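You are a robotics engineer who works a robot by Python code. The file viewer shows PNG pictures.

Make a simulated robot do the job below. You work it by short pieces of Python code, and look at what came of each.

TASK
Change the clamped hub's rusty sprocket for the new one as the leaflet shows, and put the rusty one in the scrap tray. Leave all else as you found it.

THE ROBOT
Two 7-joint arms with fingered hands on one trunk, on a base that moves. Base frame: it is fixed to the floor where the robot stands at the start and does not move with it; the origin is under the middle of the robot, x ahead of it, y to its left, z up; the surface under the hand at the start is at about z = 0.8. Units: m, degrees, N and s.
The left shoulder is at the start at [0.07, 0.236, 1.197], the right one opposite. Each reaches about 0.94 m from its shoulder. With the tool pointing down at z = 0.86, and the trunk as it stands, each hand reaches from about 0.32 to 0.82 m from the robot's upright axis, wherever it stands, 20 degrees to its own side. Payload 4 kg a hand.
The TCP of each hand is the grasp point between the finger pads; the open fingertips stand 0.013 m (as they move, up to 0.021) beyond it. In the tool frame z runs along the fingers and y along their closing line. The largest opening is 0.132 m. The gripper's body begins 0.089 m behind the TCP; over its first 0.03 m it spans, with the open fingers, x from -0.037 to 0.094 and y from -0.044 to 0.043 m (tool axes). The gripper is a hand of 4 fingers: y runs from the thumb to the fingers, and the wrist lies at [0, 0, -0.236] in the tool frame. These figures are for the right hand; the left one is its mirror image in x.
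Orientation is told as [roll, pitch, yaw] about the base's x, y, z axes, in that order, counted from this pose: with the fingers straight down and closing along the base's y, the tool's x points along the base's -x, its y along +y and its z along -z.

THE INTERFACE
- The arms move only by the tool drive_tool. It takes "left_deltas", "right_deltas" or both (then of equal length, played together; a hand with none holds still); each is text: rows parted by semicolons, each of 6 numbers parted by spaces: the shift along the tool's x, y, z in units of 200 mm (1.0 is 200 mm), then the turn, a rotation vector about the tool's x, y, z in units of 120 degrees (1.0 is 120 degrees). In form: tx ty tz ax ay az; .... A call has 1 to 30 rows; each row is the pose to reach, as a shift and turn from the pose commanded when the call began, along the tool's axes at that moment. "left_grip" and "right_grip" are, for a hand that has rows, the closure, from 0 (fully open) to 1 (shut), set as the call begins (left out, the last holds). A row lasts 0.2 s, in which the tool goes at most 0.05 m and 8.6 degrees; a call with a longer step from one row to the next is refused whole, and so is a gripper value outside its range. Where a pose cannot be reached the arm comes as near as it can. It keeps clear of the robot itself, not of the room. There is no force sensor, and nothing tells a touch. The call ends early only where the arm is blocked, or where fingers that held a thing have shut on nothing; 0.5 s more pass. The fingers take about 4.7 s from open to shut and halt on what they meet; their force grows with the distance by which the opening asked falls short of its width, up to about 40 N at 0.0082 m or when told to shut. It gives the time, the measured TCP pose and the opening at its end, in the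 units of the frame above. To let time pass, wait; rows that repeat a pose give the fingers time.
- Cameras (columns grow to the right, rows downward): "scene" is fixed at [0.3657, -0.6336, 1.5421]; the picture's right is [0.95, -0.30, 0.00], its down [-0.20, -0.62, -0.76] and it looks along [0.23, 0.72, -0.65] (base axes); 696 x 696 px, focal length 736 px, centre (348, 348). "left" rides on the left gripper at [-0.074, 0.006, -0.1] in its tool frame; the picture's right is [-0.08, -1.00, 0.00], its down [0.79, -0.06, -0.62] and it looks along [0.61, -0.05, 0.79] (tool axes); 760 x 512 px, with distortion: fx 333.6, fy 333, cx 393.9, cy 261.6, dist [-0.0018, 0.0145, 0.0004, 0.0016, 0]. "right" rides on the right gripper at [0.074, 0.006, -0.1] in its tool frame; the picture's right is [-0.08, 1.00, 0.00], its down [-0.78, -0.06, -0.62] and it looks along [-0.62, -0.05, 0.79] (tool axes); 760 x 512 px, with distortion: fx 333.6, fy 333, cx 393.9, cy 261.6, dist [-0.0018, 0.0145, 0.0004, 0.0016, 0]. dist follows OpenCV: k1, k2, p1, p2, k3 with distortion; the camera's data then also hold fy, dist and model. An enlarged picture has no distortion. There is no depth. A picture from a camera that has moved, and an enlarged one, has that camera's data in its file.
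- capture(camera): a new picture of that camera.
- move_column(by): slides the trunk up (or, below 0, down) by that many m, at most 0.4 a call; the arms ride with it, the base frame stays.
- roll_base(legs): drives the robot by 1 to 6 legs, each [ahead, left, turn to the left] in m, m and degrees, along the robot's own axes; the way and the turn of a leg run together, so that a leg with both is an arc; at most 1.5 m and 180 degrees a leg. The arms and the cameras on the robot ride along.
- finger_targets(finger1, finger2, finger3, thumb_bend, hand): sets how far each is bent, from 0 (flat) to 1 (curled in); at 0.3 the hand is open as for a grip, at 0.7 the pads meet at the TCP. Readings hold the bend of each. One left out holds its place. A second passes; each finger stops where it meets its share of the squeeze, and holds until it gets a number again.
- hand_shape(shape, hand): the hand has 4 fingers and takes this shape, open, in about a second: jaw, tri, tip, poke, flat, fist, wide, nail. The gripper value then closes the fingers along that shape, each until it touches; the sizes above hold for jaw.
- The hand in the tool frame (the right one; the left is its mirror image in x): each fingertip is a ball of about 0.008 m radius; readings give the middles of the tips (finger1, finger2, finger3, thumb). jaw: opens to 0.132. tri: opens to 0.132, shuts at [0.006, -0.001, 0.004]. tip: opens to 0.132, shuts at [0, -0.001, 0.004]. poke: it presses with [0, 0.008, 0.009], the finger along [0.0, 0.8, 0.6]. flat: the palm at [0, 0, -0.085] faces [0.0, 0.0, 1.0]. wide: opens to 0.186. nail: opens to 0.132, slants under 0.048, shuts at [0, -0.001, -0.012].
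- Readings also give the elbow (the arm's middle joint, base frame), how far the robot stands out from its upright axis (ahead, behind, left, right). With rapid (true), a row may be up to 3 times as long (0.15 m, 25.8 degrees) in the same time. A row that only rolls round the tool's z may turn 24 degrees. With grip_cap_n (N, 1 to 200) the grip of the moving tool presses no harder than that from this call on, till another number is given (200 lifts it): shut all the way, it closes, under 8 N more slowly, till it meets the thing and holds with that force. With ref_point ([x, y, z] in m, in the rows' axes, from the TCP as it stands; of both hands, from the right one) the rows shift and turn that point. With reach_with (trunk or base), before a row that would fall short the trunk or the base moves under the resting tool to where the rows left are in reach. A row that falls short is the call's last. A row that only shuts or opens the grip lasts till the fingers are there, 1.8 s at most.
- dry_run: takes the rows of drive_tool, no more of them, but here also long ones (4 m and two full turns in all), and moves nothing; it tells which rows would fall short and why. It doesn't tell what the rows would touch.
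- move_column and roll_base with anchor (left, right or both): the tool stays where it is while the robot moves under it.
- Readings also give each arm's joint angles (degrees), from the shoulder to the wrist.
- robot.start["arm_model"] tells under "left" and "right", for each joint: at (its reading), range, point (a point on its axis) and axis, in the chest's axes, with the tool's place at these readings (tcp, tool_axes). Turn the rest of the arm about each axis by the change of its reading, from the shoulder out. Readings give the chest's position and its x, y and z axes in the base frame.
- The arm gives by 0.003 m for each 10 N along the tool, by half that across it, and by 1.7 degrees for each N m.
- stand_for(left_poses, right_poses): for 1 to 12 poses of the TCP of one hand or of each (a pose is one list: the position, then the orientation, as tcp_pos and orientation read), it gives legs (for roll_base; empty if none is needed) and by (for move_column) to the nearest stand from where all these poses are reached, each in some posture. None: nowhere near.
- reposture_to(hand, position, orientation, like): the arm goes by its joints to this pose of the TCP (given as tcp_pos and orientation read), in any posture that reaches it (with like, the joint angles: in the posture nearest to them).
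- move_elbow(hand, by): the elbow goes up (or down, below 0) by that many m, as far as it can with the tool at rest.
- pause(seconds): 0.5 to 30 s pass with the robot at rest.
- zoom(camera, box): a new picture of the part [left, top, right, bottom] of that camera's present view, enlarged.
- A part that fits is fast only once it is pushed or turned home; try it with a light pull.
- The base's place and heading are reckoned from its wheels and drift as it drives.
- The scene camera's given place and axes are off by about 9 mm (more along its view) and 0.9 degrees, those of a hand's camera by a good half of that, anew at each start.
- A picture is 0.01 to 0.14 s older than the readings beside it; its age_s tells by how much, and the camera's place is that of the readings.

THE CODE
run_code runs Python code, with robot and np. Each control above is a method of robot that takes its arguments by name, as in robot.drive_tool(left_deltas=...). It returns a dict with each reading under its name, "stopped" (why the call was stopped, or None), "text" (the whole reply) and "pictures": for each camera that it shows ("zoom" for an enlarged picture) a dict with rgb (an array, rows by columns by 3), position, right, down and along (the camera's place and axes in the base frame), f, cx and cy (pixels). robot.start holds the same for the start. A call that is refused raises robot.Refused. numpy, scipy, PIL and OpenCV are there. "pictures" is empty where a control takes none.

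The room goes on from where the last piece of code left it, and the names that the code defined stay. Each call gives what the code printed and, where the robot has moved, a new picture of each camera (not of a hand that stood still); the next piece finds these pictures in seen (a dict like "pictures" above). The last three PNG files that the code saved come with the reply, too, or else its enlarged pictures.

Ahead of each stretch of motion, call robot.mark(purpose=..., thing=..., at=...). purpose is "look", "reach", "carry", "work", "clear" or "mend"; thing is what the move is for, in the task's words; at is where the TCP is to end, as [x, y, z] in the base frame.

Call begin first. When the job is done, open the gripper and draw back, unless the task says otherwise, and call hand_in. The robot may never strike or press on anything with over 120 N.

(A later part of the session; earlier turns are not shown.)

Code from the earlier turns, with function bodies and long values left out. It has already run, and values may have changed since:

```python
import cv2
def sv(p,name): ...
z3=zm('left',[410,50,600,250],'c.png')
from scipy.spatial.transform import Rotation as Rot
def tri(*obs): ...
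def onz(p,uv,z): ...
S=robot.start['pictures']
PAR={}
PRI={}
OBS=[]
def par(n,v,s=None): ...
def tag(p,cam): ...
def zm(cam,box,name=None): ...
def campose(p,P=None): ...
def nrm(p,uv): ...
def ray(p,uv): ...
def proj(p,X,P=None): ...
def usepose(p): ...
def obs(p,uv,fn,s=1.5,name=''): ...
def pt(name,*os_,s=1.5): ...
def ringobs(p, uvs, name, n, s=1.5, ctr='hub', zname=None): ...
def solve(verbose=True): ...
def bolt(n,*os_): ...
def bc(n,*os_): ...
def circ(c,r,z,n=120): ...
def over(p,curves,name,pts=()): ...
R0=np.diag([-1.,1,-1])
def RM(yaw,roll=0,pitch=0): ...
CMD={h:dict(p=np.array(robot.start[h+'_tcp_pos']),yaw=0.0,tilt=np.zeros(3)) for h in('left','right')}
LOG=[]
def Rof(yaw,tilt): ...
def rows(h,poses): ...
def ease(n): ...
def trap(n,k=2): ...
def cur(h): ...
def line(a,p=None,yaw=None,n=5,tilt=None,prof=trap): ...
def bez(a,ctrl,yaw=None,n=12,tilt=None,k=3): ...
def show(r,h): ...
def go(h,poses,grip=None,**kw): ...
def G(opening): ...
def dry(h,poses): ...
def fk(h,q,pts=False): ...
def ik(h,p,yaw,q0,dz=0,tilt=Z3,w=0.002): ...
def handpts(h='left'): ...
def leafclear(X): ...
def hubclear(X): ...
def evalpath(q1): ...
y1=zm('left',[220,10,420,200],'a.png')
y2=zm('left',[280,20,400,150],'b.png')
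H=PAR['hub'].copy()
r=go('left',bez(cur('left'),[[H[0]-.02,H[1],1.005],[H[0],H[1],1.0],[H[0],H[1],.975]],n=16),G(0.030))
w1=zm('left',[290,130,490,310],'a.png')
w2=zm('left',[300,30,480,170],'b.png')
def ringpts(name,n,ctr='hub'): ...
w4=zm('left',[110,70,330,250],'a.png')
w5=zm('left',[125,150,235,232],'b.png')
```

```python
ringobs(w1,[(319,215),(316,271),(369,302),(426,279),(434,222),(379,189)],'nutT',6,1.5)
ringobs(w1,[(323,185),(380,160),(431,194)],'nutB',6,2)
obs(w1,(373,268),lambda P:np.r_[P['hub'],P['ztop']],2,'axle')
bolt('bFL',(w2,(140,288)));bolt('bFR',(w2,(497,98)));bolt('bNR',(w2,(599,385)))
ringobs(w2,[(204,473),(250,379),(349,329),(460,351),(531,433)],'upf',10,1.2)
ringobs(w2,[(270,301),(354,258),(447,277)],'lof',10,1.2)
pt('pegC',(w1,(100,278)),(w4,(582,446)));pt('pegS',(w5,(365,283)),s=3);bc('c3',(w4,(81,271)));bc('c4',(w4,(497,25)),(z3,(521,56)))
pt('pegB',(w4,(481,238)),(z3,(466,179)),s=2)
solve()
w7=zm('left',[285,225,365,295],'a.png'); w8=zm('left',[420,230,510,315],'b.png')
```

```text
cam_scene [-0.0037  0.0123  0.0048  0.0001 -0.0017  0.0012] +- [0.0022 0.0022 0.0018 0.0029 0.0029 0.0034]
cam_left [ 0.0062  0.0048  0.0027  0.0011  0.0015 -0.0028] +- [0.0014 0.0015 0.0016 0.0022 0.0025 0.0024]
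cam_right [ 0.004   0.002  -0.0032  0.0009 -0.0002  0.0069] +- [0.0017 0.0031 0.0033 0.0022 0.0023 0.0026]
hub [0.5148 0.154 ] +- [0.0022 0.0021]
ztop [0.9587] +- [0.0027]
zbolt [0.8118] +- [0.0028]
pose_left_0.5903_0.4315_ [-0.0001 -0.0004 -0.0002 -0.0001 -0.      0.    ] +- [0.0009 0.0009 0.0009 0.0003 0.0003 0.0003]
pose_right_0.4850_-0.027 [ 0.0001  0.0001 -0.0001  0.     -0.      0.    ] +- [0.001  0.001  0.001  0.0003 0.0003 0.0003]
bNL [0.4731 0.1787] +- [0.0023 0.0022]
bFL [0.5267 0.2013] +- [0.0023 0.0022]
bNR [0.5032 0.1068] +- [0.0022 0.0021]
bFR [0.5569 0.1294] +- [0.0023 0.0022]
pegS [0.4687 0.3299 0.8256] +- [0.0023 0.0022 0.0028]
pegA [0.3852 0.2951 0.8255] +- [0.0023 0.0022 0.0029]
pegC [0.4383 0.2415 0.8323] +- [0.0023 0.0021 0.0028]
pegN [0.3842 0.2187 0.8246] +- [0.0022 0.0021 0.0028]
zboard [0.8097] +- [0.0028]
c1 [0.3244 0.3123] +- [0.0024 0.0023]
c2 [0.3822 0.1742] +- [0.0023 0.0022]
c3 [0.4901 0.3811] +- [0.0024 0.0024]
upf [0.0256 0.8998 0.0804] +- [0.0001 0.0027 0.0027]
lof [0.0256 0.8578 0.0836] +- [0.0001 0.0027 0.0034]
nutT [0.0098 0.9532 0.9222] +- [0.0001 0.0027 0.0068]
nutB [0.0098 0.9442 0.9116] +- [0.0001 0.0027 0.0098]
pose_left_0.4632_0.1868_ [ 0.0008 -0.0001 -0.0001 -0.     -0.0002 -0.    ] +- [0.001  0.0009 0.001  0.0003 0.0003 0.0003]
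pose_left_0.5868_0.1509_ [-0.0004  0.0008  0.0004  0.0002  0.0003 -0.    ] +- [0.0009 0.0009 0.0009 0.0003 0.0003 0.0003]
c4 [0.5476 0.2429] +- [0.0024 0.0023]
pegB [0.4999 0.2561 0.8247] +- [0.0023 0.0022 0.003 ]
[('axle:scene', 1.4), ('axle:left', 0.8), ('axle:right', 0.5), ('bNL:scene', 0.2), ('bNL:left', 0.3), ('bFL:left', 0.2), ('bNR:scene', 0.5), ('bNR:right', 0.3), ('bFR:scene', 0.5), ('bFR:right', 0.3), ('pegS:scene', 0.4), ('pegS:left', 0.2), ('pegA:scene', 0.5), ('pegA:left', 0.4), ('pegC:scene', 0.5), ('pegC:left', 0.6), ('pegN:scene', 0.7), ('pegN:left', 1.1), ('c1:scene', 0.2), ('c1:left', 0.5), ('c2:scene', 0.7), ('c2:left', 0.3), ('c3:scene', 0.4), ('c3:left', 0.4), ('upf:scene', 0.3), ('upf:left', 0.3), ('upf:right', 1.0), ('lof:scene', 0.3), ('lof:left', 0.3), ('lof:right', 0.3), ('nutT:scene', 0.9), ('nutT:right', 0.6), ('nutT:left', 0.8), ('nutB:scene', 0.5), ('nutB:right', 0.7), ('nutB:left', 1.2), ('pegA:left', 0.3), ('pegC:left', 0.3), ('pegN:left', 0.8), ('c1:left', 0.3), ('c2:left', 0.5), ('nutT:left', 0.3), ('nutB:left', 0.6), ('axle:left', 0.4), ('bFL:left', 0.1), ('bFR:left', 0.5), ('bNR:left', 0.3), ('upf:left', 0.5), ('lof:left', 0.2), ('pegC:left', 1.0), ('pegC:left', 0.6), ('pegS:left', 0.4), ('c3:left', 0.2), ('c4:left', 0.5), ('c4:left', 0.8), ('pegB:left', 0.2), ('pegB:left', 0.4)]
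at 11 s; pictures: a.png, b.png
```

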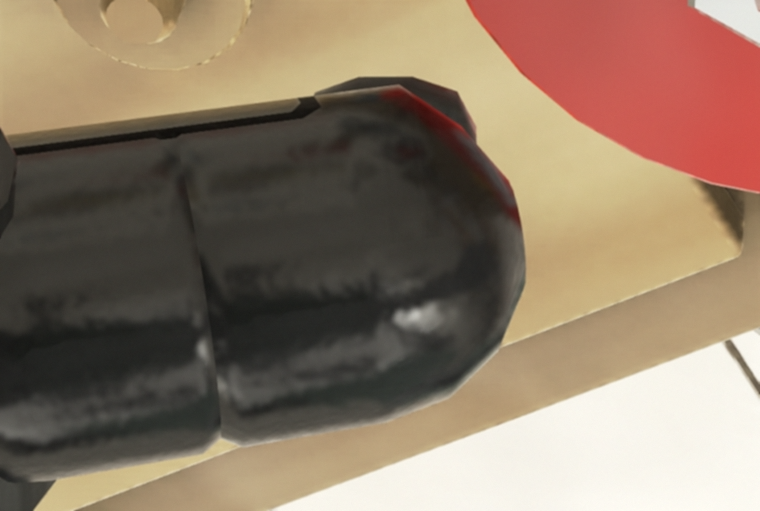

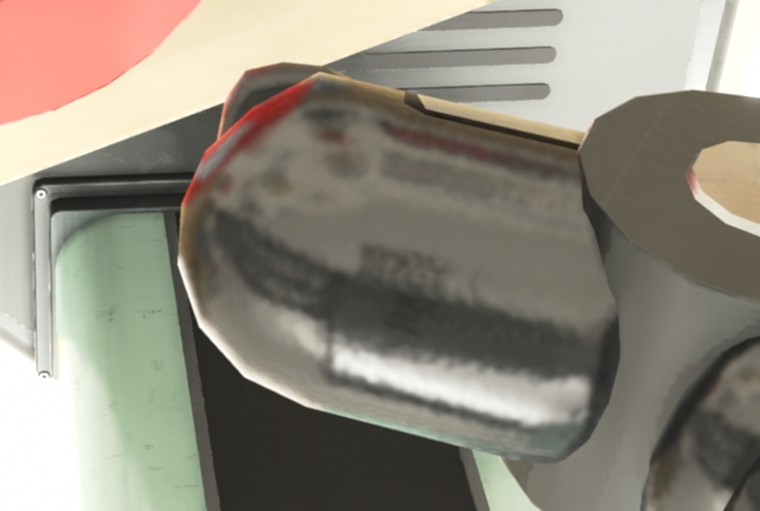

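```python
def Rread(r,h): return Rot.from_euler('xyz',r[h+'_orientation'],degrees=True).as_matrix()@R0
campose(S['left']);campose(S['right'])
ms=[Rread(robot.start,'left').T@S['left']['R0'],RM(-6.85,-.25,.25).T@y1['R0'],Rread(r,'left').T@w1['R0']]
RMT={'left':Rot.from_matrix(ms).mean().as_matrix(),'right':Rread(robot.start,'right').T@S['right']['R0']}
MT={'left':np.array([-.074,.006,-.1]),'right':np.array([.074,.006,-.1])}
print(RMT)
def toolpose(p):
    campose(p); R=p['R0']@RMT[p['cam']].T; return np.array(p['position'])-R@MT[p['cam']],R
def tp(p):
    t,R=toolpose(p); return t,Rot.from_matrix(R@R0).as_euler('xyz',degrees=True).round(2)
for p in(S['left'],y1,w1): print(tp(p))
def circfit(p,uvs):
    D=np.array([ray(p,uv)[1] for uv in uvs]); c=np.linalg.lstsq(D,np.ones(len(D)),rcond=None)[0]; n=np.linalg.norm(c)
    o=campose(p)[0]; return proj(p,o+c/n*0.1)[0],np.sqrt(1-1/n**2)
cf,sf=circfit(w7,[(400,86),(470,135),(512,185),(524,265),(502,345),(455,395)])
ct,st=circfit(w8,[(320,73),(255,105),(205,155),(179,260),(198,325),(245,377),(310,407)])
t,R=toolpose(w1)
for c,s_,p,x in((cf,sf,w7,[0,.022,-.0112]),(ct,st,w8,[0,-.0242,-.0111])):
    X=t+R@x; print(c,proj(p,X),'radius',s_*np.linalg.norm(X-campose(p)[0]))
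```

```text
{'left': array([[-0.0777,  0.7856,  0.6139],
       [-0.997 , -0.0616, -0.0474],
       [ 0.0006, -0.6157,  0.788 ]]), 'right': array([[-0.0796, -0.7825, -0.6175],
       [ 0.9968, -0.0626, -0.0492],
       [-0.0001, -0.6195,  0.785 ]])}
(array([0.5161, 0.4251, 1.1183]), array([-0.21,  0.12,  0.04]))
(array([0.3885, 0.1893, 0.9999]), array([-0.23,  0.25, -6.79]))
(array([0.5123, 0.1534, 0.9742]), array([-0.21,  0.18, -6.8 ]))
[345.9993 256.3074] [[392.3981 297.7321]] radius 0.008510865265568527
[349.5748 243.0031] [[327.9598 258.6756]] radius 0.01015130922174252
at 11 s; pictures: none, as the robot has not moved
```

```python
t_,R_=toolpose(w1)
Xf=t_+R_@[0,.023,-.0112]; Xt=t_+R_@[0,-.0252,-.0111]
obs(w7,(355,260),lambda P:Xf,20,'ballF'); obs(w8,(338,245),lambda P:Xt,16,'ballT')
solve(False); print(PAR['hub'],PAR['ztop'],PAR['nutB'],PAR['cam_left'])
H=PAR['hub'].copy()
OFF=np.array([0.0015,0.0006,0.0005])   # commanded minus reached
zt=PAR['nutB'][1]+0.003
robot.mark(purpose='reach',thing='axle nut of the clamped hub',at=[H[0],H[1],zt])
r=go('left',line(cur('left'),np.r_[H,zt]+OFF,-66.7,n=10))
v1=zm('left',[290,170,490,330],'a.png'); v2=zm('scene',[225,255,305,335],'b.png'); v3=zm('left',[290,20,490,180],'c.png')
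print(tp(v1)); print(proj(v1,ringpts('nutT',6)).round(0))
```

```text
[0.5137 0.1535] [0.9593] [0.0098 0.9448 0.9118] [ 0.0062  0.0047  0.0028  0.0017  0.0027 -0.0026]
left t 13.7 stop None cmd [0.5152 0.1541 0.9483] -66.7 tcp [0.5149, 0.1536, 0.9479] [-0.4, 0.1, -66.6] open 0.0294
   tips [[-0.0228, 0.1022, -0.012], [0.0002, 0.022, -0.0112], [0.0229, 0.1032, -0.0124], [-0.0009, -0.0242, -0.0111]] bend [0.01, 0.66, 0.01, 0.5] q [128.7, 24.1, -132.4, 108.3, -56.3, 25.9, -167.9]
(array([0.5137, 0.1547, 0.9472]), array([ -0.36,   0.2 , -66.69]))
[[305. 306.]
 [374. 342.]
 [449. 315.]
 [460. 247.]
 [388. 205.]
 [308. 237.]]
at 14 s; pictures: scene, left, a.png, b.png, c.png
```

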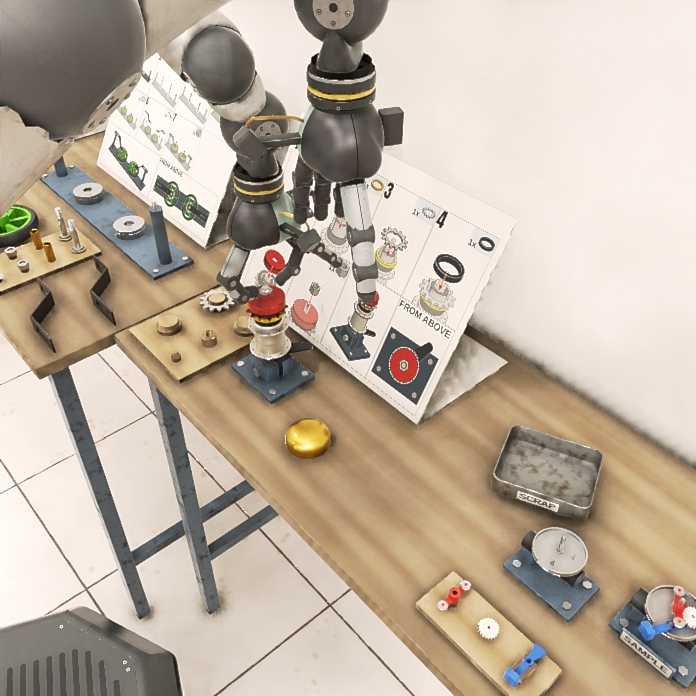

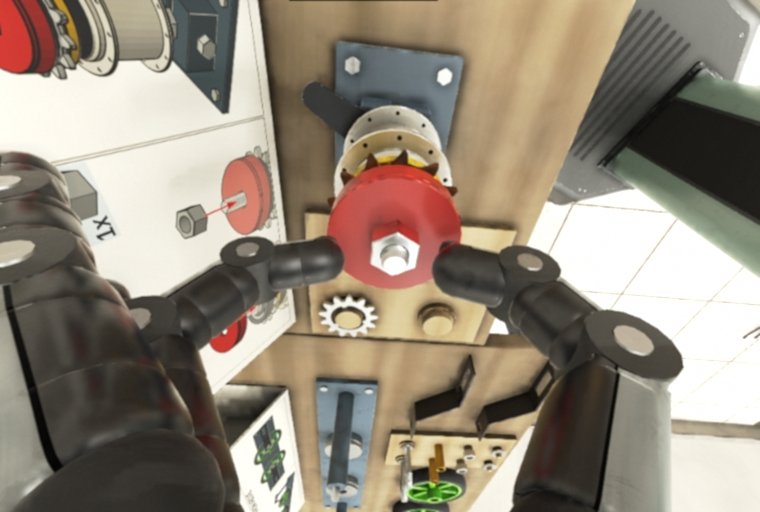

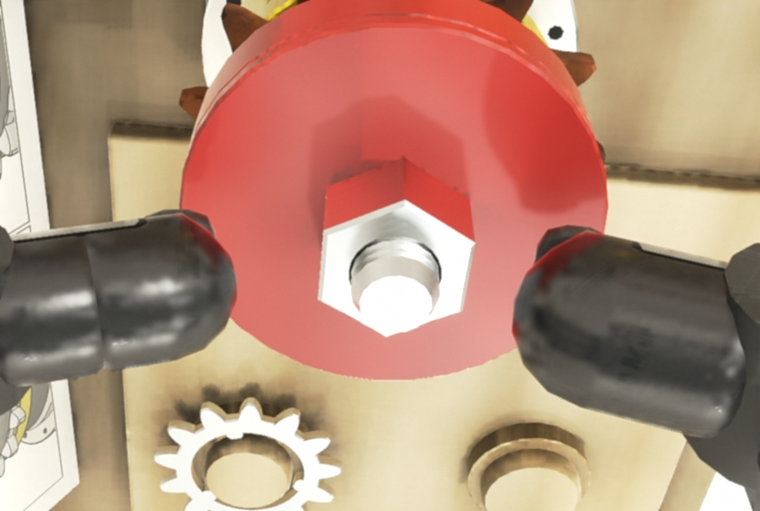

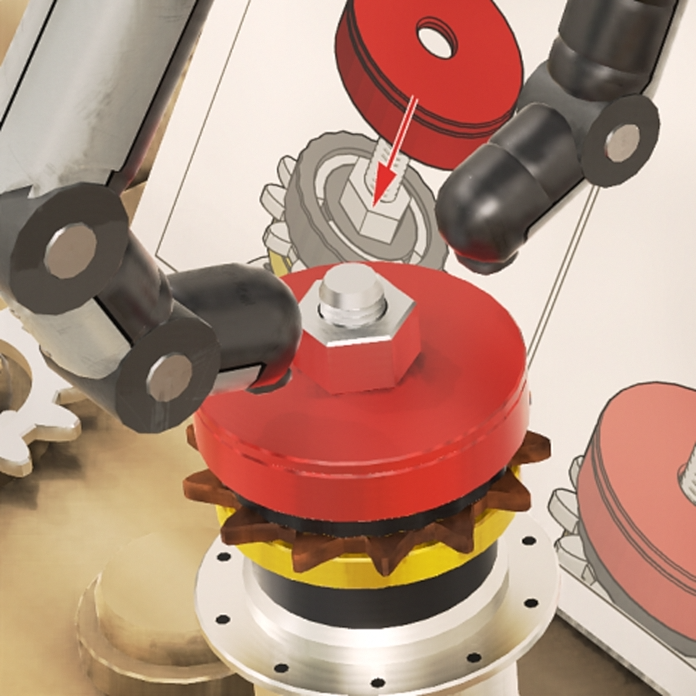

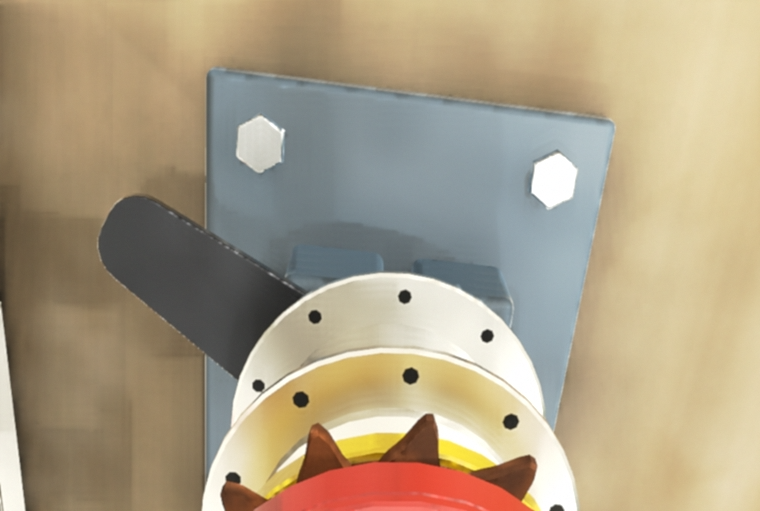

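```python
ringobs(v1,[(318,299),(387,337),(464,311),(476,243),(405,199),(322,231)],'nutT',6,1.5)
ringobs(v1,[(327,187),(403,156),(469,197)],'nutB',6,2)
bolt('bFR',(v3,(260,144)));bolt('bNR',(v3,(554,180)))
ringobs(v3,[(232,479),(301,399),(411,376),(511,422)],'upf',10,1.2)
ringobs(v3,[(258,385),(315,317),(404,297),(487,336)],'lof',10,1.2)
def toolpt(p,x,P):
    # a point of the tool frame, at the pose of hand picture p
    c=RMT[p['cam']].T@(np.array(x)-MT[p['cam']]); d=P[p['pid']]; R=p['R0']
    return np.array(p['position'])+R@d[3:]+R@cv2.Rodrigues(d[:3].copy())[0]@c
solve(False); print(PAR['hub'],PAR['nutB'],PAR['cam_left'],[PAR[k] for k in PAR if k.startswith('pose_left')])
print(proj(v2,toolpt(v1,[0,.022,-.0112],PAR)),proj(v2,toolpt(v1,[0,-.0242,-.0111],PAR)))
obs(v2,(484,213),lambda P:toolpt(v1,[0,.023,-.0112],P),5,'bF'); obs(v2,(245,322),lambda P:toolpt(v1,[0,-.0252,-.0111],P),5,'bT')
solve(False); print(PAR['hub'],PAR['nutB'],PAR['cam_left'],[PAR[k] for k in PAR if k.startswith('pose_left')])
print(toolpt(v1,[0,0,0],PAR)); print([(n,round(float(np.sqrt(np.mean(f(PAR)**2))),1)) for n,f in OBS[-10:]])
v4=zm('right',[600,0,760,108],'a.png'); print({k:v for k,v in v4.items() if k!='rgb'})
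print(proj(v4,toolpt(v1,[0,.022,-.0112],PAR)),proj(v4,ringpts('nutT',6)))
v5=zm('left',[305,280,475,350],'b.png')
rr=robot.capture(camera='left'); print(rr['text']); print({k:v for k,v in rr['pictures']['left'].items() if k!='rgb'}); print({k:v for k,v in seen['left'].items() if k!='rgb'})
```

```text
[0.5122 0.154 ] [0.0098 0.9431 0.9119] [ 0.0064  0.0041  0.0017  0.0013  0.0031 -0.0009] [array([-0.    , -0.0009,  0.0002, -0.0002,  0.    ,  0.0001]), array([ 0.0007,  0.0001,  0.0001,  0.    , -0.0002, -0.    ]), array([-0.0008,  0.0011,  0.0018,  0.0003,  0.0001,  0.0001]), array([ 0.0004, -0.0001, -0.0025, -0.0001,  0.0001, -0.0002])]
[[473.5002 216.344 ]] [[232.514  334.8099]]
[0.5117 0.1538] [0.0098 0.9422 0.9116] [0.0064 0.0038 0.0016 0.0017 0.0028 0.0001] [array([-0.0001, -0.001 ,  0.0002, -0.0002,  0.    ,  0.0001]), array([ 0.0006, -0.0001, -0.    , -0.    , -0.0002, -0.    ]), array([-0.0008,  0.001 ,  0.0019,  0.0001,  0.0002,  0.0001]), array([ 0.0006,  0.    , -0.0022, -0.0001, -0.0001, -0.0004])]
[0.5139 0.1544 0.9474]
[('ballF:left', 0.4), ('ballT:left', 0.5), ('nutT:left', 0.5), ('nutB:left', 0.5), ('bFR:left', 1.2), ('bNR:left', 1.1), ('upf:left', 1.1), ('lof:left', 1.0), ('bF:scene', 0.6), ('bT:scene', 2.5)]
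{'position': array([ 0.4852, -0.0275,  1.2315]), 'right': array([ 0.0777,  0.997 , -0.0027]), 'down': array([ 0.7854, -0.0596,  0.6161]), 'along': array([ 0.6141, -0.05  , -0.7877]), 'f': 1567.7, 'cx': -932.9, 'cy': 1216.1, 'age_s': 0.11, 'cam': 'right', 'pid': 'pose_right_0.4852_-0.0275_1.2315_0.6141_-0.0500_-0.7877'}
[[390.1051 289.4465]] [[396.0256 152.3277]
 [436.2641  67.7503]
 [397.2711  19.4641]
 [317.8142  59.4913]
 [280.647  144.4879]
 [319.8154 189.1305]]
taken
{'position': array([0.5492, 0.089 , 1.0469]), 'right': array([-0.8848, -0.4659,  0.0055]), 'down': array([-0.363 ,  0.6966,  0.6188]), 'along': array([-0.2922,  0.5456, -0.7855]), 'f': 333.6, 'cx': 393.9, 'cy': 261.6, 'fy': 333.0, 'dist': array([-0.0018,  0.0145,  0.0004,  0.0016,  0.    ]), 'model': 'radial', 'age_s': 0.123}
{'position': array([0.5492, 0.089 , 1.0469]), 'right': array([-0.8848, -0.4659,  0.0055]), 'down': array([-0.363 ,  0.6966,  0.6188]), 'along': array([-0.2922,  0.5456, -0.7855]), 'f': 333.6, 'cx': 393.9, 'cy': 261.6, 'fy': 333.0, 'dist': array([-0.0018,  0.0145,  0.0004,  0.0016,  0.    ]), 'model': 'radial', 'age_s': 0.123}
at 14 s; pictures: a.png, b.png
```

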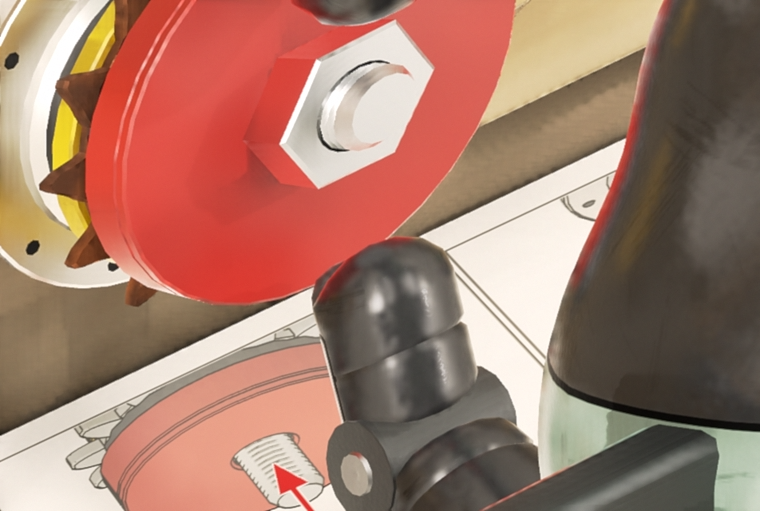

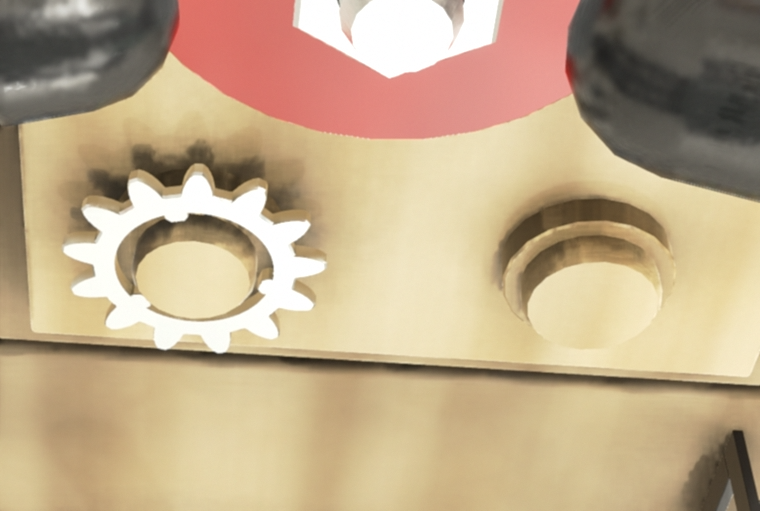

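```python
POSE_S=[.0015,.0015,.0015,.0005,.0005,.0005]
for k in PRI:
    if k.startswith('pose_'): PRI[k]=(np.zeros(6),np.array(POSE_S))
ringobs(v4,[(315,60),(396,20),(434,68),(398,151),(319,189),(280,145)],'nutT',6,2)
obs(v4,(389,297),lambda P:toolpt(v1,[0,.023,-.0112],P),5,'bF')
pt('pegA',(v5,(594,305)),s=2);pt('pegS',(v5,(194,280)),s=2);bc('c3',(v5,(33,332)));bc('c1',(v5,(748,376)))
solve(False); print(PAR['hub'],PAR['nutB'],PAR['cam_left'],[PAR[k] for k in PAR if k.startswith('pose_')])
print(toolpt(v1,[0,0,0],PAR)); print([(n,round(float(np.sqrt(np.mean(f(PAR)**2))),1)) for n,f in OBS[-16:]])
t0=toolpt(v1,[0,0,0],PAR)
def tcirc(p,c,r): return np.array([toolpt(p,np.array(c)+[0,r*np.cos(a),r*np.sin(a)],PAR) for a in np.linspace(0,2*np.pi,40)])
over(v2,[tcirc(v1,[0,.0225,-.0112],.008),tcirc(v1,[0,-.0242,-.0111],.009),np.array([toolpt(v1,[0,y,-.0012],PAR) for y in(-.05,.05)])],'a.png')
```

```text
[0.5113 0.1537] [0.0098 0.942  0.9143] [0.0059 0.0064 0.0015 0.0013 0.0029 0.0004] [array([ 0.0002, -0.0024,  0.0011, -0.0005,  0.    ,  0.0003]), array([ 0.0002,  0.0001, -0.0003, -0.    , -0.0001,  0.0001]), array([ 0.0008, -0.0006,  0.0002, -0.0001, -0.0003,  0.    ]), array([-0.0008, -0.0002,  0.0025,  0.0003,  0.0003,  0.0001]), array([ 0.0004,  0.0059, -0.0095, -0.0002, -0.0002, -0.0008]), array([ 0.0001, -0.    ,  0.0001,  0.    , -0.    , -0.    ])]
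[0.5136 0.1538 0.9477]
[('ballF:left', 0.3), ('ballT:left', 0.7), ('nutT:left', 0.5), ('nutB:left', 0.6), ('bFR:left', 0.7), ('bNR:left', 0.5), ('upf:left', 0.5), ('lof:left', 0.5), ('bF:scene', 0.8), ('bT:scene', 2.3), ('nutT:right', 0.5), ('bF:right', 0.0), ('pegA:left', 0.8), ('pegS:left', 0.8), ('c3:left', 0.6), ('c1:left', 0.8)]
at 14 s; pictures: a.png
```

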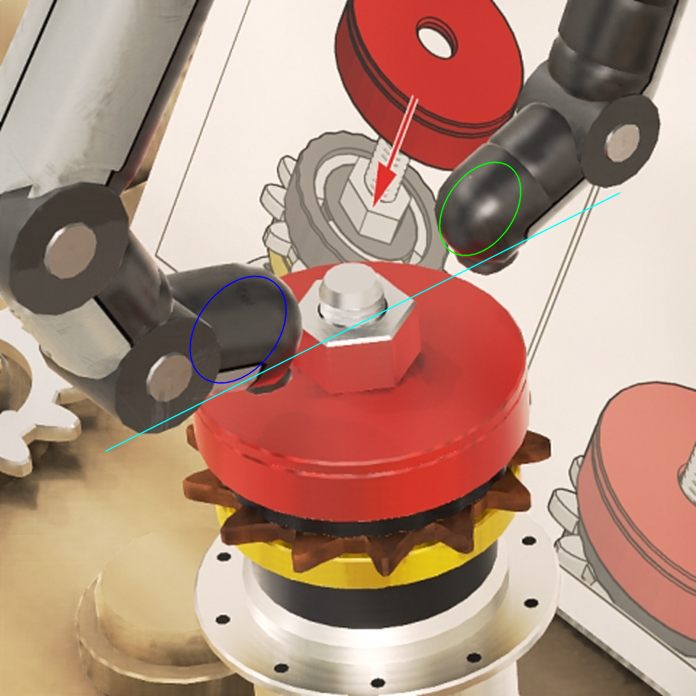

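```python
POSE_S=[.002,.002,.007,.0007,.0007,.0006]
def _prep(p):
    if 'R0' not in p:
        R=np.array([p['right'],p['down'],p['along']],float).T
        u,_,vt=np.linalg.svd(R); p['R0']=u@vt
    if p['cam']!='scene' and 'T0' not in p:
        p['RT']=p['R0']@RMT[p['cam']].T; p['T0']=np.array(p['position'])-p['RT']@MT[p['cam']]
def campose(p,P=None):
    P=P or PAR; _prep(p); R=p['R0']; d=P['cam_'+p['cam']]
    o=np.array(p['position'])+R@d[3:]; R=R@cv2.Rodrigues(d[:3].copy())[0]
    if p['pid'] in P:
        e=P[p['pid']]; E=cv2.Rodrigues(e[:3].copy())[0]; o=p['T0']+e[3:]+E@(o-p['T0']); R=E@R
    return o,R
def toolpt(p,x,P=None):
    P=P or PAR; _prep(p); e=P.get(p['pid'],np.zeros(6))
    return p['T0']+e[3:]+np.array(x)@(cv2.Rodrigues(e[:3].copy())[0]@p['RT']).T
for k in list(PRI):
    if k.startswith('pose_'): PRI[k]=(np.zeros(6),np.array(POSE_S)); PAR[k]=np.zeros(6)
OBS[:]=[o for o in OBS if o[0]!='bT:scene']
solve(False); print(PAR['hub'],PAR['nutB'],PAR['cam_left']); [print(PAR[k]) for k in PAR if k.startswith('pose_')]
t0=toolpt(v1,[0,0,0]); H=PAR['hub'].copy(); d=np.r_[H,PAR['nutB'][1]-0.0015]-t0; print(t0,d)
NUT0=CMD['left']['p']+d
robot.mark(purpose='reach',thing='axle nut of the clamped hub',at=list(NUT0))
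r=go('left',line(cur('left'),NUT0,n=3))
r=go('left',[cur('left')],1.0,grip_cap_n=20)
u1=zm('left',[290,170,490,330],'a.png'); u2=zm('scene',[225,255,305,335],'b.png'); u3=zm('right',[600,0,760,108],'c.png'); print(tp(u1))
```

```text
[0.512  0.1535] [0.0098 0.9433 0.9169] [ 0.0057  0.0064  0.0006  0.0015  0.0031 -0.0009]
[ 0.0004 -0.0001 -0.0029 -0.0001  0.0006 -0.0002]
[-0.      0.0003  0.003   0.0002  0.     -0.0001]
[-0.     -0.0008 -0.0011  0.0004 -0.     -0.0004]
[-0.0016  0.0006 -0.0025 -0.0003 -0.0003  0.0001]
[-0.0003 -0.0006  0.0149  0.0005 -0.0004  0.0005]
[-0.0001  0.0003  0.001  -0.0002  0.      0.    ]
[0.5141 0.1543 0.9477] [-0.0021 -0.0008 -0.0059]
left t 14.7 stop None cmd [0.5131 0.1534 0.9424] -66.7 tcp [0.5132, 0.1517, 0.9423] [0.0, -0.2, -66.6] open 0.0294
   tips [[-0.0228, 0.1022, -0.012], [0.0002, 0.022, -0.0112], [0.0229, 0.1032, -0.0124], [-0.0009, -0.0242, -0.0111]] bend [0.01, 0.66, 0.01, 0.5] q [128.1, 24.4, -132.4, 109.1, -55.8, 24.5, -167.3]
left t 16.4 stop None cmd [0.5131 0.1534 0.9424] -66.7 tcp [0.5132, 0.1535, 0.9423] [0.0, -0.2, -66.6] open 0.0108
   tips [[-0.0224, 0.0927, -0.005], [-0.0004, 0.0126, -0.0113], [0.0228, 0.0934, -0.0036], [-0.0005, -0.016, -0.0124]] bend [0.11, 0.72, 0.11, 0.56] q [128.2, 24.4, -132.4, 109.0, -55.8, 24.6, -167.4]
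(array([0.512 , 0.1528, 0.9416]), array([  0.01,  -0.11, -66.66]))
at 16 s; pictures: scene, left, a.png, b.png, c.png
```

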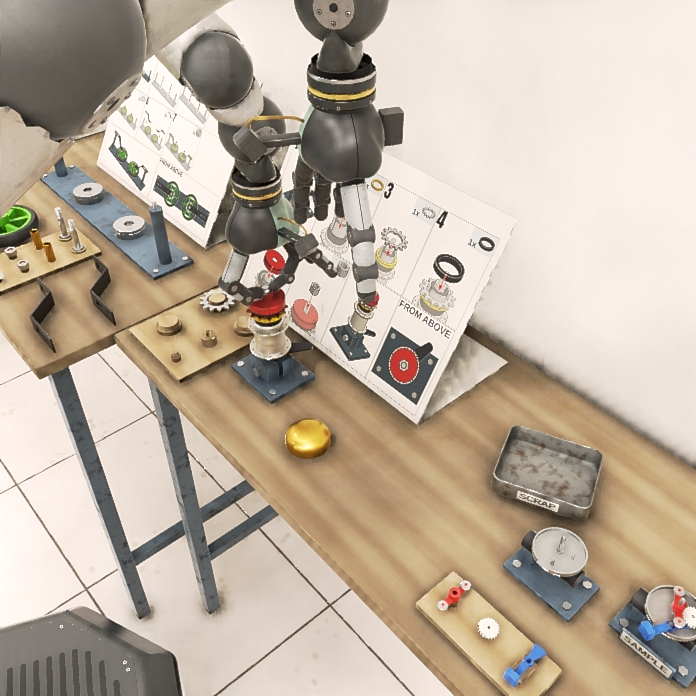

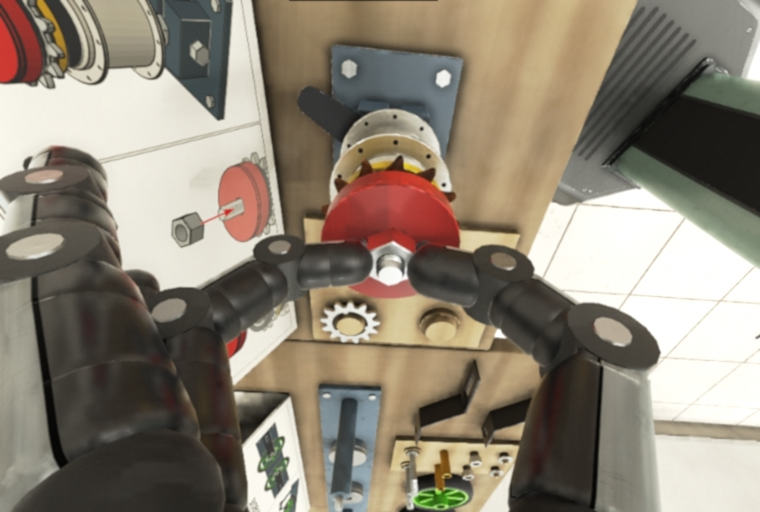

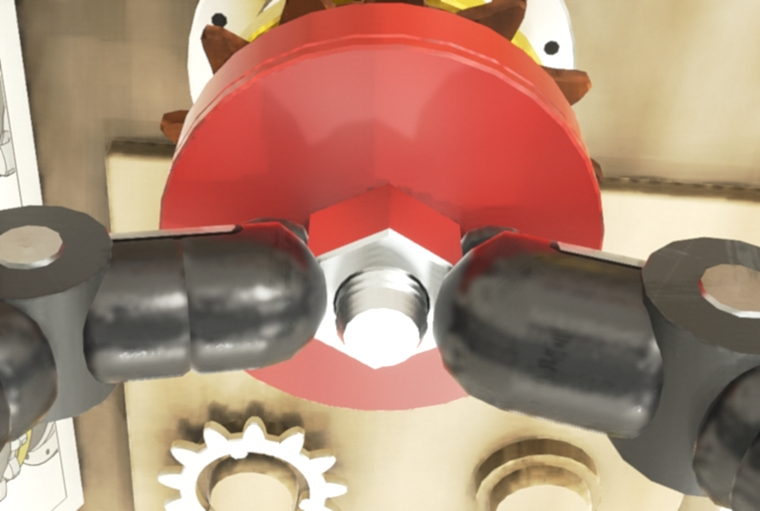

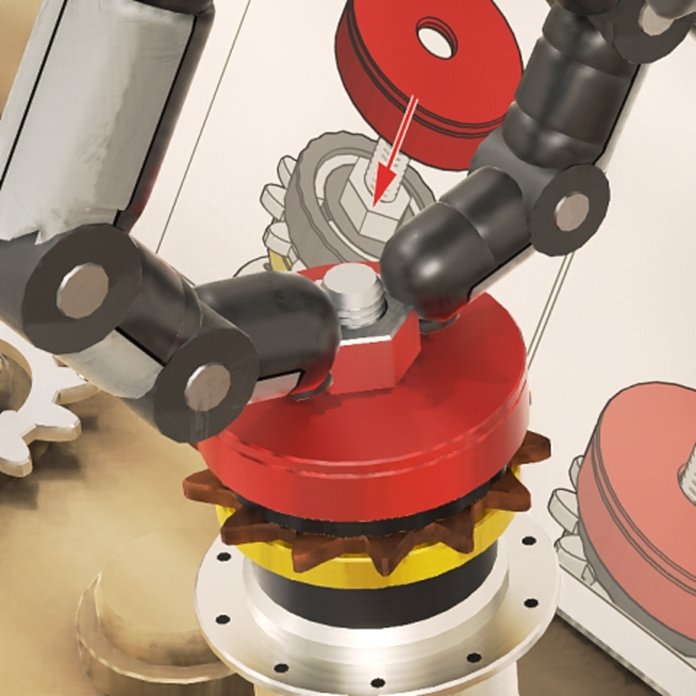

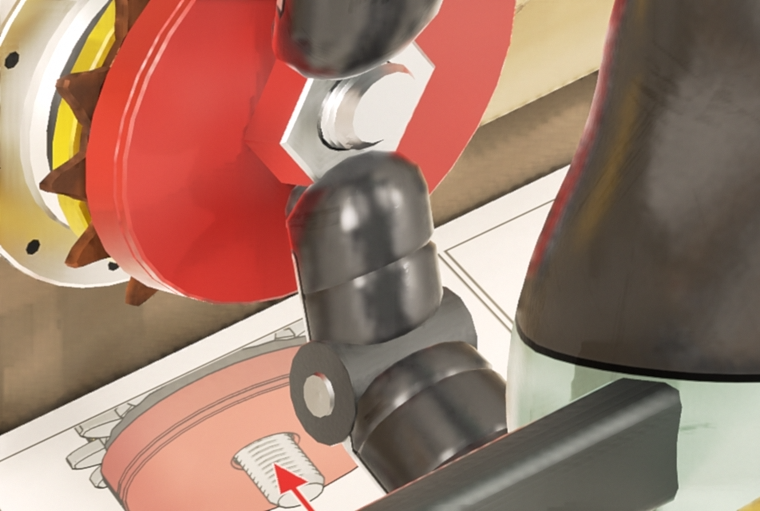

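```python
robot.mark(purpose='work',thing='axle nut: unscrew',at=list(NUT0+[0,0,.0005]))
r=go('left',line(cur('left'),NUT0+[0,0,.0005],53.3,n=9,prof=lambda n:trap(n,3)))
u4=zm('left',[290,170,490,330],'a.png'); u5=zm('scene',[225,255,305,335],'b.png'); u6=zm('left',[290,20,490,180],'c.png'); print(tp(u4))
```

```text
left t 18.7 stop None cmd [0.5131 0.1534 0.9429] 53.3 tcp [0.5129, 0.1559, 0.9433] [0.1, 0.0, 53.6] open 0.01
   tips [[-0.0225, 0.0772, 0.0027], [-0.0004, 0.0126, -0.0113], [0.0232, 0.0772, 0.0022], [0.0003, -0.0147, -0.0132]] bend [0.27, 0.72, 0.27, 0.56] q [118.7, 29.7, -118.5, 107.0, -70.1, 19.6, -51.9]
(array([0.5114, 0.1547, 0.9428]), array([ 0.04,  0.14, 53.68]))
at 19 s; pictures: scene, left, a.png, b.png, c.png
```

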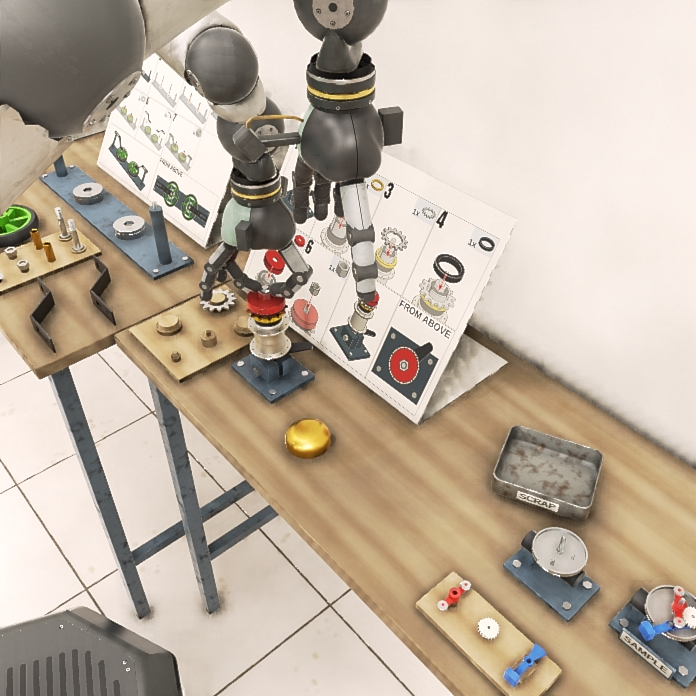

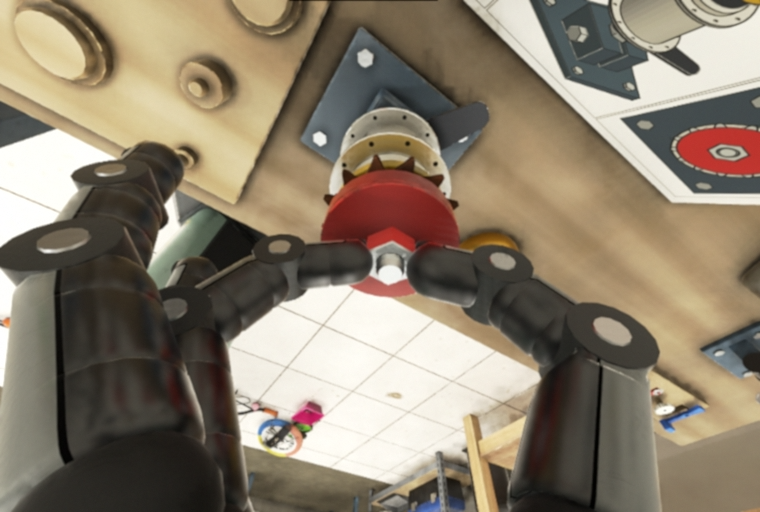

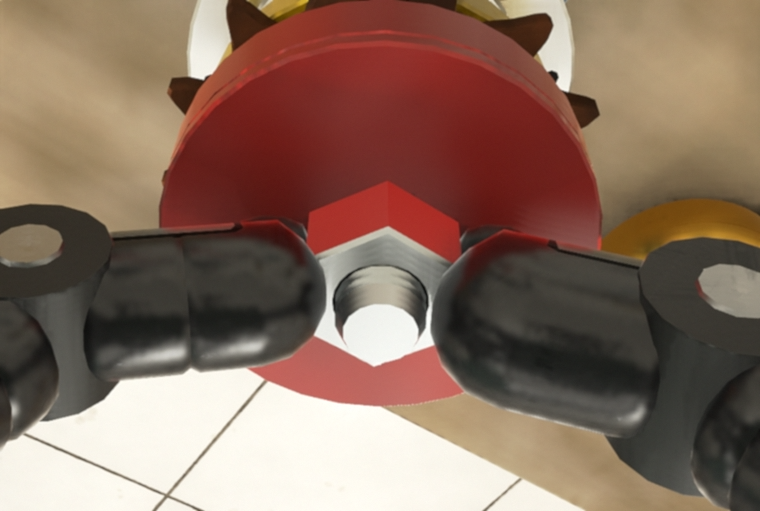

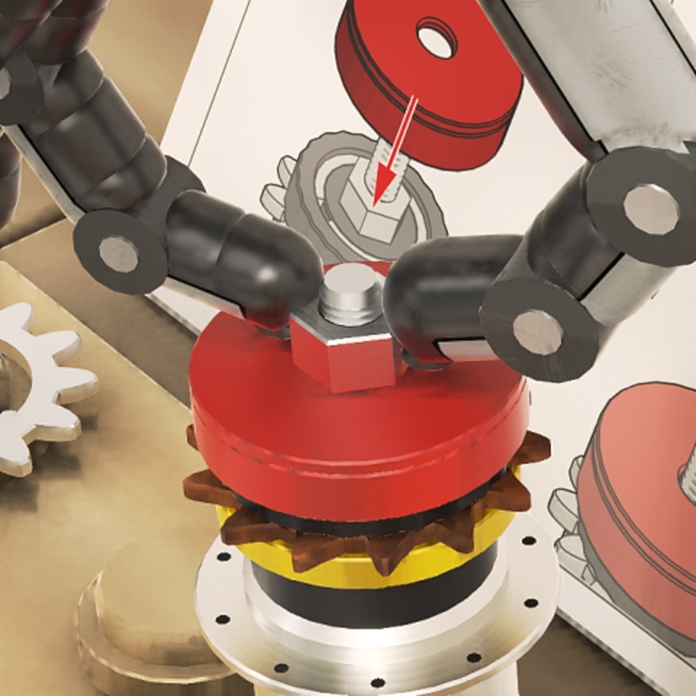

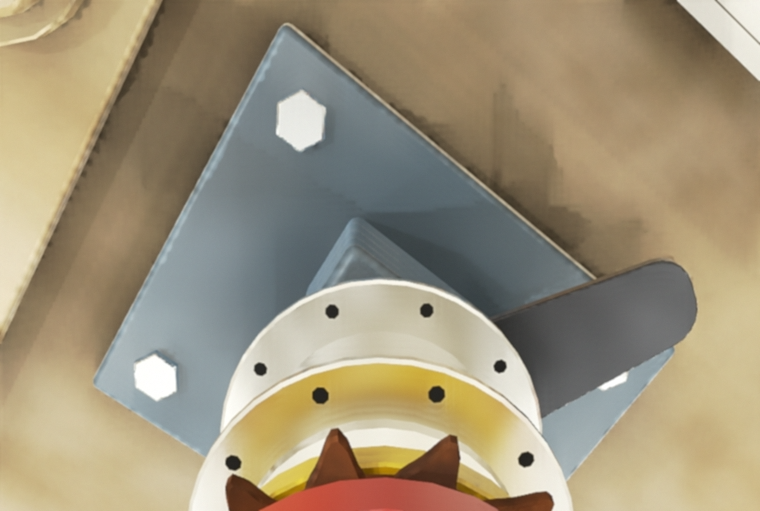

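```python
u7=zm('left',[0,0,330,220])
bolt('bFL',(u6,(301,121)));bolt('bNL',(u6,(155,377)))
ringobs(u6,[(233,463),(320,395),(436,394),(526,459)],'upf',10,1.2)
ringobs(u6,[(260,369),(332,311),(426,310),(500,366)],'lof',10,1.2)
obs(u4,(379,333),lambda P:np.r_[P['hub'],P['ztop']],2,'axle')
r=go('left',line(cur('left'),NUT0+[0,0,.0011],263.3,n=11))
t1=zm('left',[290,170,490,330],'a.png'); t2=zm('scene',[225,255,305,335],'b.png'); t3=zm('left',[290,20,490,180],'c.png'); print(tp(t1))
```

```text
left t 21.2 stop None cmd [0.5131 0.1534 0.9435] 263.3 tcp [0.5137, 0.1527, 0.9432] [0.2, 0.0, -96.6] open 0.0095
   tips [[-0.0225, 0.0772, 0.0027], [-0.0004, 0.0126, -0.0113], [0.0232, 0.0772, 0.0022], [0.0002, -0.016, -0.0132]] bend [0.27, 0.72, 0.27, 0.56] q [116.6, 30.6, -115.1, 106.9, -72.8, 18.2, 157.3]
(array([0.5131, 0.1534, 0.9431]), array([  0.06,  -0.04, -96.74]))
at 21 s; pictures: scene, left, a.png, b.png, c.png
```

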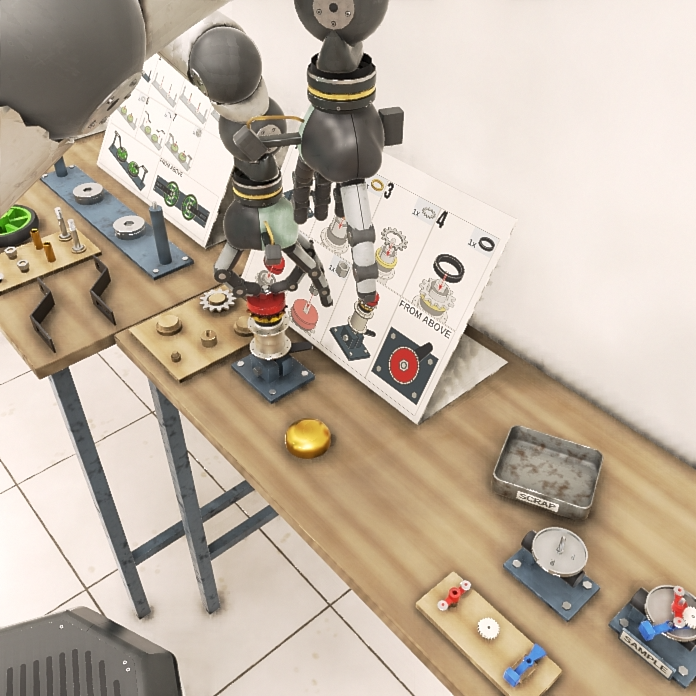

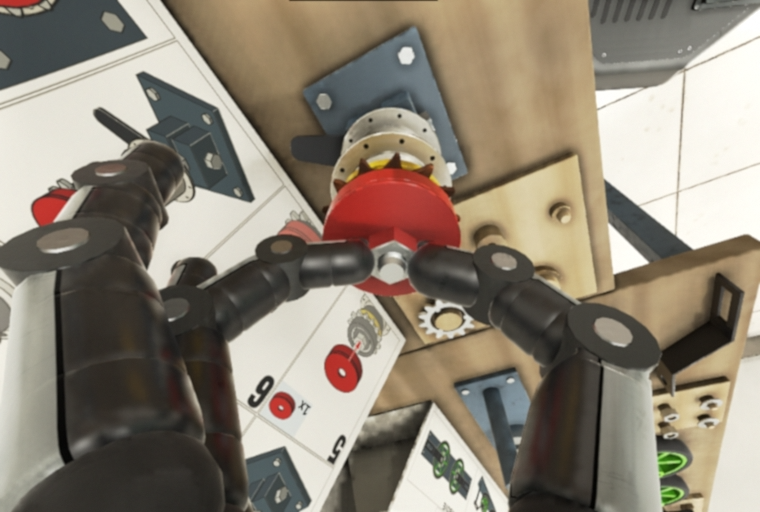

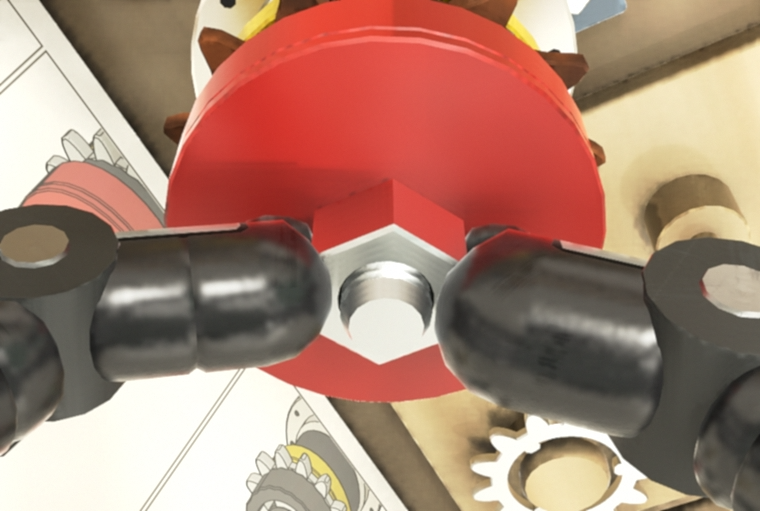

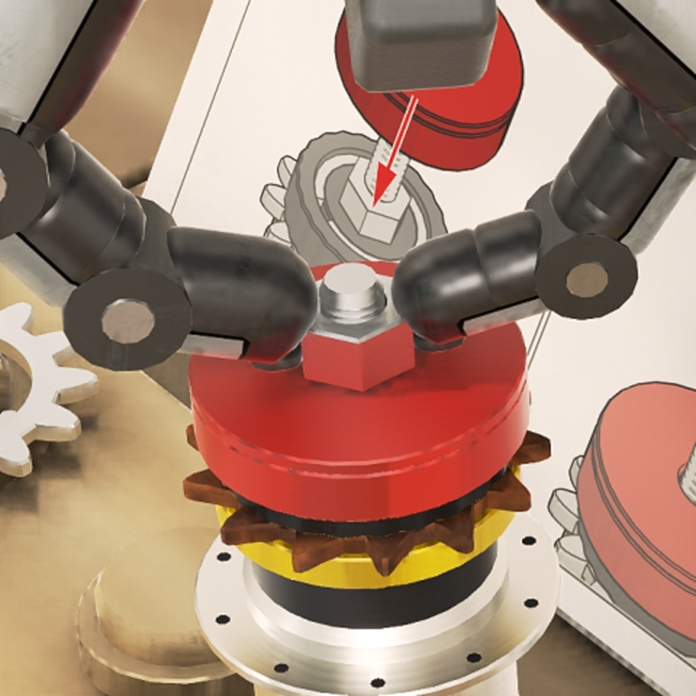

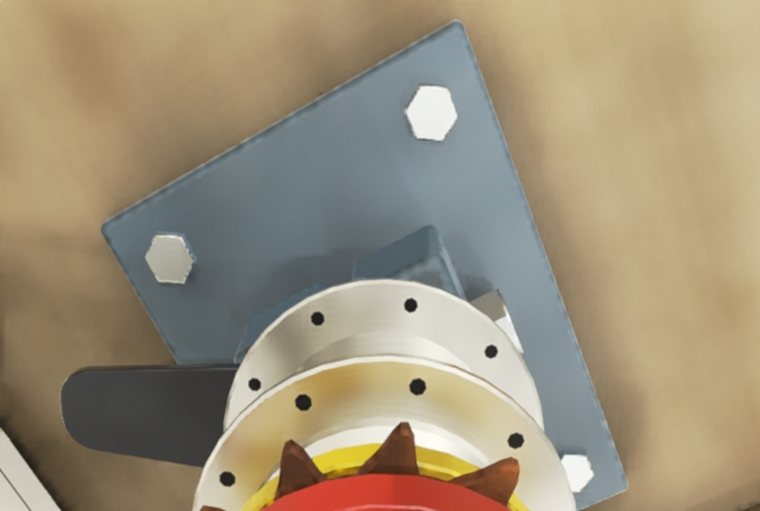

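```python
bolt('bFR',(t3,(169,259)));bolt('bNR',(t3,(431,113)))
ringobs(t3,[(227,479),(303,402),(418,386),(516,440)],'upf',10,1.2)
ringobs(t3,[(254,384),(318,318),(410,305),(491,351)],'lof',10,1.2)
obs(t1,(385,327),lambda P:np.r_[P['hub'],P['ztop']],2,'axle')
solve(False); print(PAR['hub'],PAR['nutB'],PAR['ztop'],PAR['cam_left']); [print(PAR[k]) for k in PAR if k.startswith('pose_left')]
H=PAR['hub'].copy()
for p in (u4,t1): print('tcp-hub',toolpt(p,[0,0,0])-np.r_[H,PAR['nutB'][1]])
from scipy.ndimage import map_coordinates, gaussian_filter
from scipy.optimize import minimize
def gradimg(p,s=1.2):
    im=p['rgb'].astype(float)
    return [np.stack([gaussian_filter(im[...,c],s,order=o) for c in range(3)]) for o in((0,1),(1,0))]
def edgescore(p,g,segs,n=14,lo=.12,hi=.88):
    tot=0
    for A,B in segs:
        a,b=proj(p,np.array([A,B])); d=b-a; nn=np.array([-d[1],d[0]])/np.linalg.norm(d)
        q=a+np.linspace(lo,hi,n)[:,None]*d
        v=np.array([map_coordinates(g[0][c],[q[:,1],q[:,0]],order=1)*nn[0]+map_coordinates(g[1][c],[q[:,1],q[:,0]],order=1)*nn[1] for c in range(3)])
        tot+=np.sqrt(np.linalg.norm(v,axis=0)).mean()
    return tot
def nutsegs(rise,ph):
    a=np.radians(ph+np.array([-60,0,60])); V=lambda z:np.c_[H[0]+.0098*np.cos(a),H[1]+.0098*np.sin(a),np.full(3,z+rise)]
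    T=V(PAR['nutT'][1]);B=V(PAR['nutB'][1]); return [(T[0],T[1]),(T[1],T[2]),(B[0],B[1]),(B[1],B[2]),(T[1],B[1])]
def nutfit(p,r0,ph0=263.3):
    g=gradimg(p); best=max((edgescore(p,g,nutsegs(rz,ph)),rz,ph) for rz in r0+np.arange(-.002,.0031,.0002) for ph in ph0+np.arange(-12,13,2))
    m=minimize(lambda x:-edgescore(p,g,nutsegs(x[0]/1000,x[1])),[best[1]*1000,best[2]],method='Nelder-Mead',options=dict(initial_simplex=np.array([best[1]*1000,best[2]])+np.array([[0,0],[.1,0],[0,1]]),xatol=.02,fatol=.01))
    return m.x[0]/1000,m.x[1],-m.fun
print('start',nutfit(v2,0,233),nutfit(v2,0,293),'120deg',nutfit(u5,0,233),'330deg',nutfit(t2,.001))
```

```text
[0.5119 0.1536] [0.0098 0.9433 0.9184] [0.958] [ 0.0055  0.0064  0.0026  0.0015  0.0032 -0.0005]
[ 0.0011  0.0002 -0.0005 -0.0002  0.0007 -0.0002]
[ 0.0002 -0.0008  0.0005  0.0004  0.0001 -0.0003]
[-0.0006  0.0003  0.0004 -0.0003 -0.0002  0.0002]
[-0.0001 -0.0017  0.0178  0.0005 -0.0004  0.0006]
[-0.001  -0.0005 -0.0014  0.0002 -0.0005 -0.0002]
[-0.0001  0.0024 -0.0116 -0.0002  0.     -0.    ]
tcp-hub [-0.0003  0.0006 -0.0007]
tcp-hub [ 0.0011 -0.0002 -0.0002]
start (np.float64(-4.8616337776183214e-05), np.float64(231.71581780910492), np.float64(21.0140265118538)) (np.float64(3.50664377212533e-05), np.float64(292.12699937820435), np.float64(22.97460098608914)) 120deg (np.float64(0.00025479965209961036), np.float64(232.40862655639648), np.float64(23.445555615305835)) 330deg (np.float64(0.000859594440460206), np.float64(261.7065861701966), np.float64(22.808534292483415))
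at 21 s; pictures: none, as the robot has not moved
```

```python
def goq(h,poses,grip=None,**kw):
    a={h+'_deltas':rows(h,poses)}
    if grip is not None: a[h+'_grip']=float(grip)
    r=robot.drive_tool(**a,**kw)
    p,y,t=poses[-1]; CMD[h]=dict(p=np.array(p,float),yaw=y,tilt=np.array(t,float)); LOG.append((h,cur(h),{k:v for k,v in r.items() if k!='pictures'}))
    if r['stopped']: print(r['text']); raise RuntimeError(r['stopped'])
    return r
NUTC=NUT0+[-.0004,-.0001,0]
rise=0.00088; turned=330
def stroke_off(cap=12,pull=0.0):
    global rise,turned
    robot.mark(purpose='reach',thing='axle nut: new hold for the next turn',at=list(NUTC+[0,0,rise]))
    goq('left',[cur('left')]+line(cur('left'),NUTC+[0,0,rise],-38.2,n=15),G(0.024))
    robot.mark(purpose='work',thing='axle nut: unscrew',at=list(NUTC+[0,0,rise+.00083]))
    r=goq('left',[cur('left')]+line(cur('left'),NUTC+[0,0,rise+.00083+pull],263.3,n=15),1.0,grip_cap_n=cap)
    p=zm('scene',[225,255,305,335],'b.png'); f=nutfit(p,rise+.0008); turned+=300
    print('t',r['time'],'turned',turned,'rise %.2f (+%.2f) phase %.1f score %.1f'%(f[0]*1000,(f[0]-rise)*1000,f[1],f[2]),'open',r['left_opening'],r['left_tcp_pos'],r['left_joint angles'])
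    d=f[0]-rise; rise=f[0]; return d,f,r
for i in range(2):
    d,f,r=stroke_off()
    if not 0.0005<d<0.0012: break
_=zm('left',[290,170,490,330],'a.png')
```

```text
t 30.2 turned 630 rise 1.71 (+0.83) phase 262.8 score 22.5 open 0.0119 [0.5119, 0.154, 0.9453] [116.5, 30.5, -115.1, 106.6, -73.1, 18.6, 157.4]
t 39.4 turned 930 rise 2.55 (+0.84) phase 262.2 score 21.2 open 0.0117 [0.5134, 0.1531, 0.946] [116.6, 30.6, -115.0, 106.5, -73.1, 18.8, 157.0]
at 39 s; pictures: scene, b.png, a.png
```

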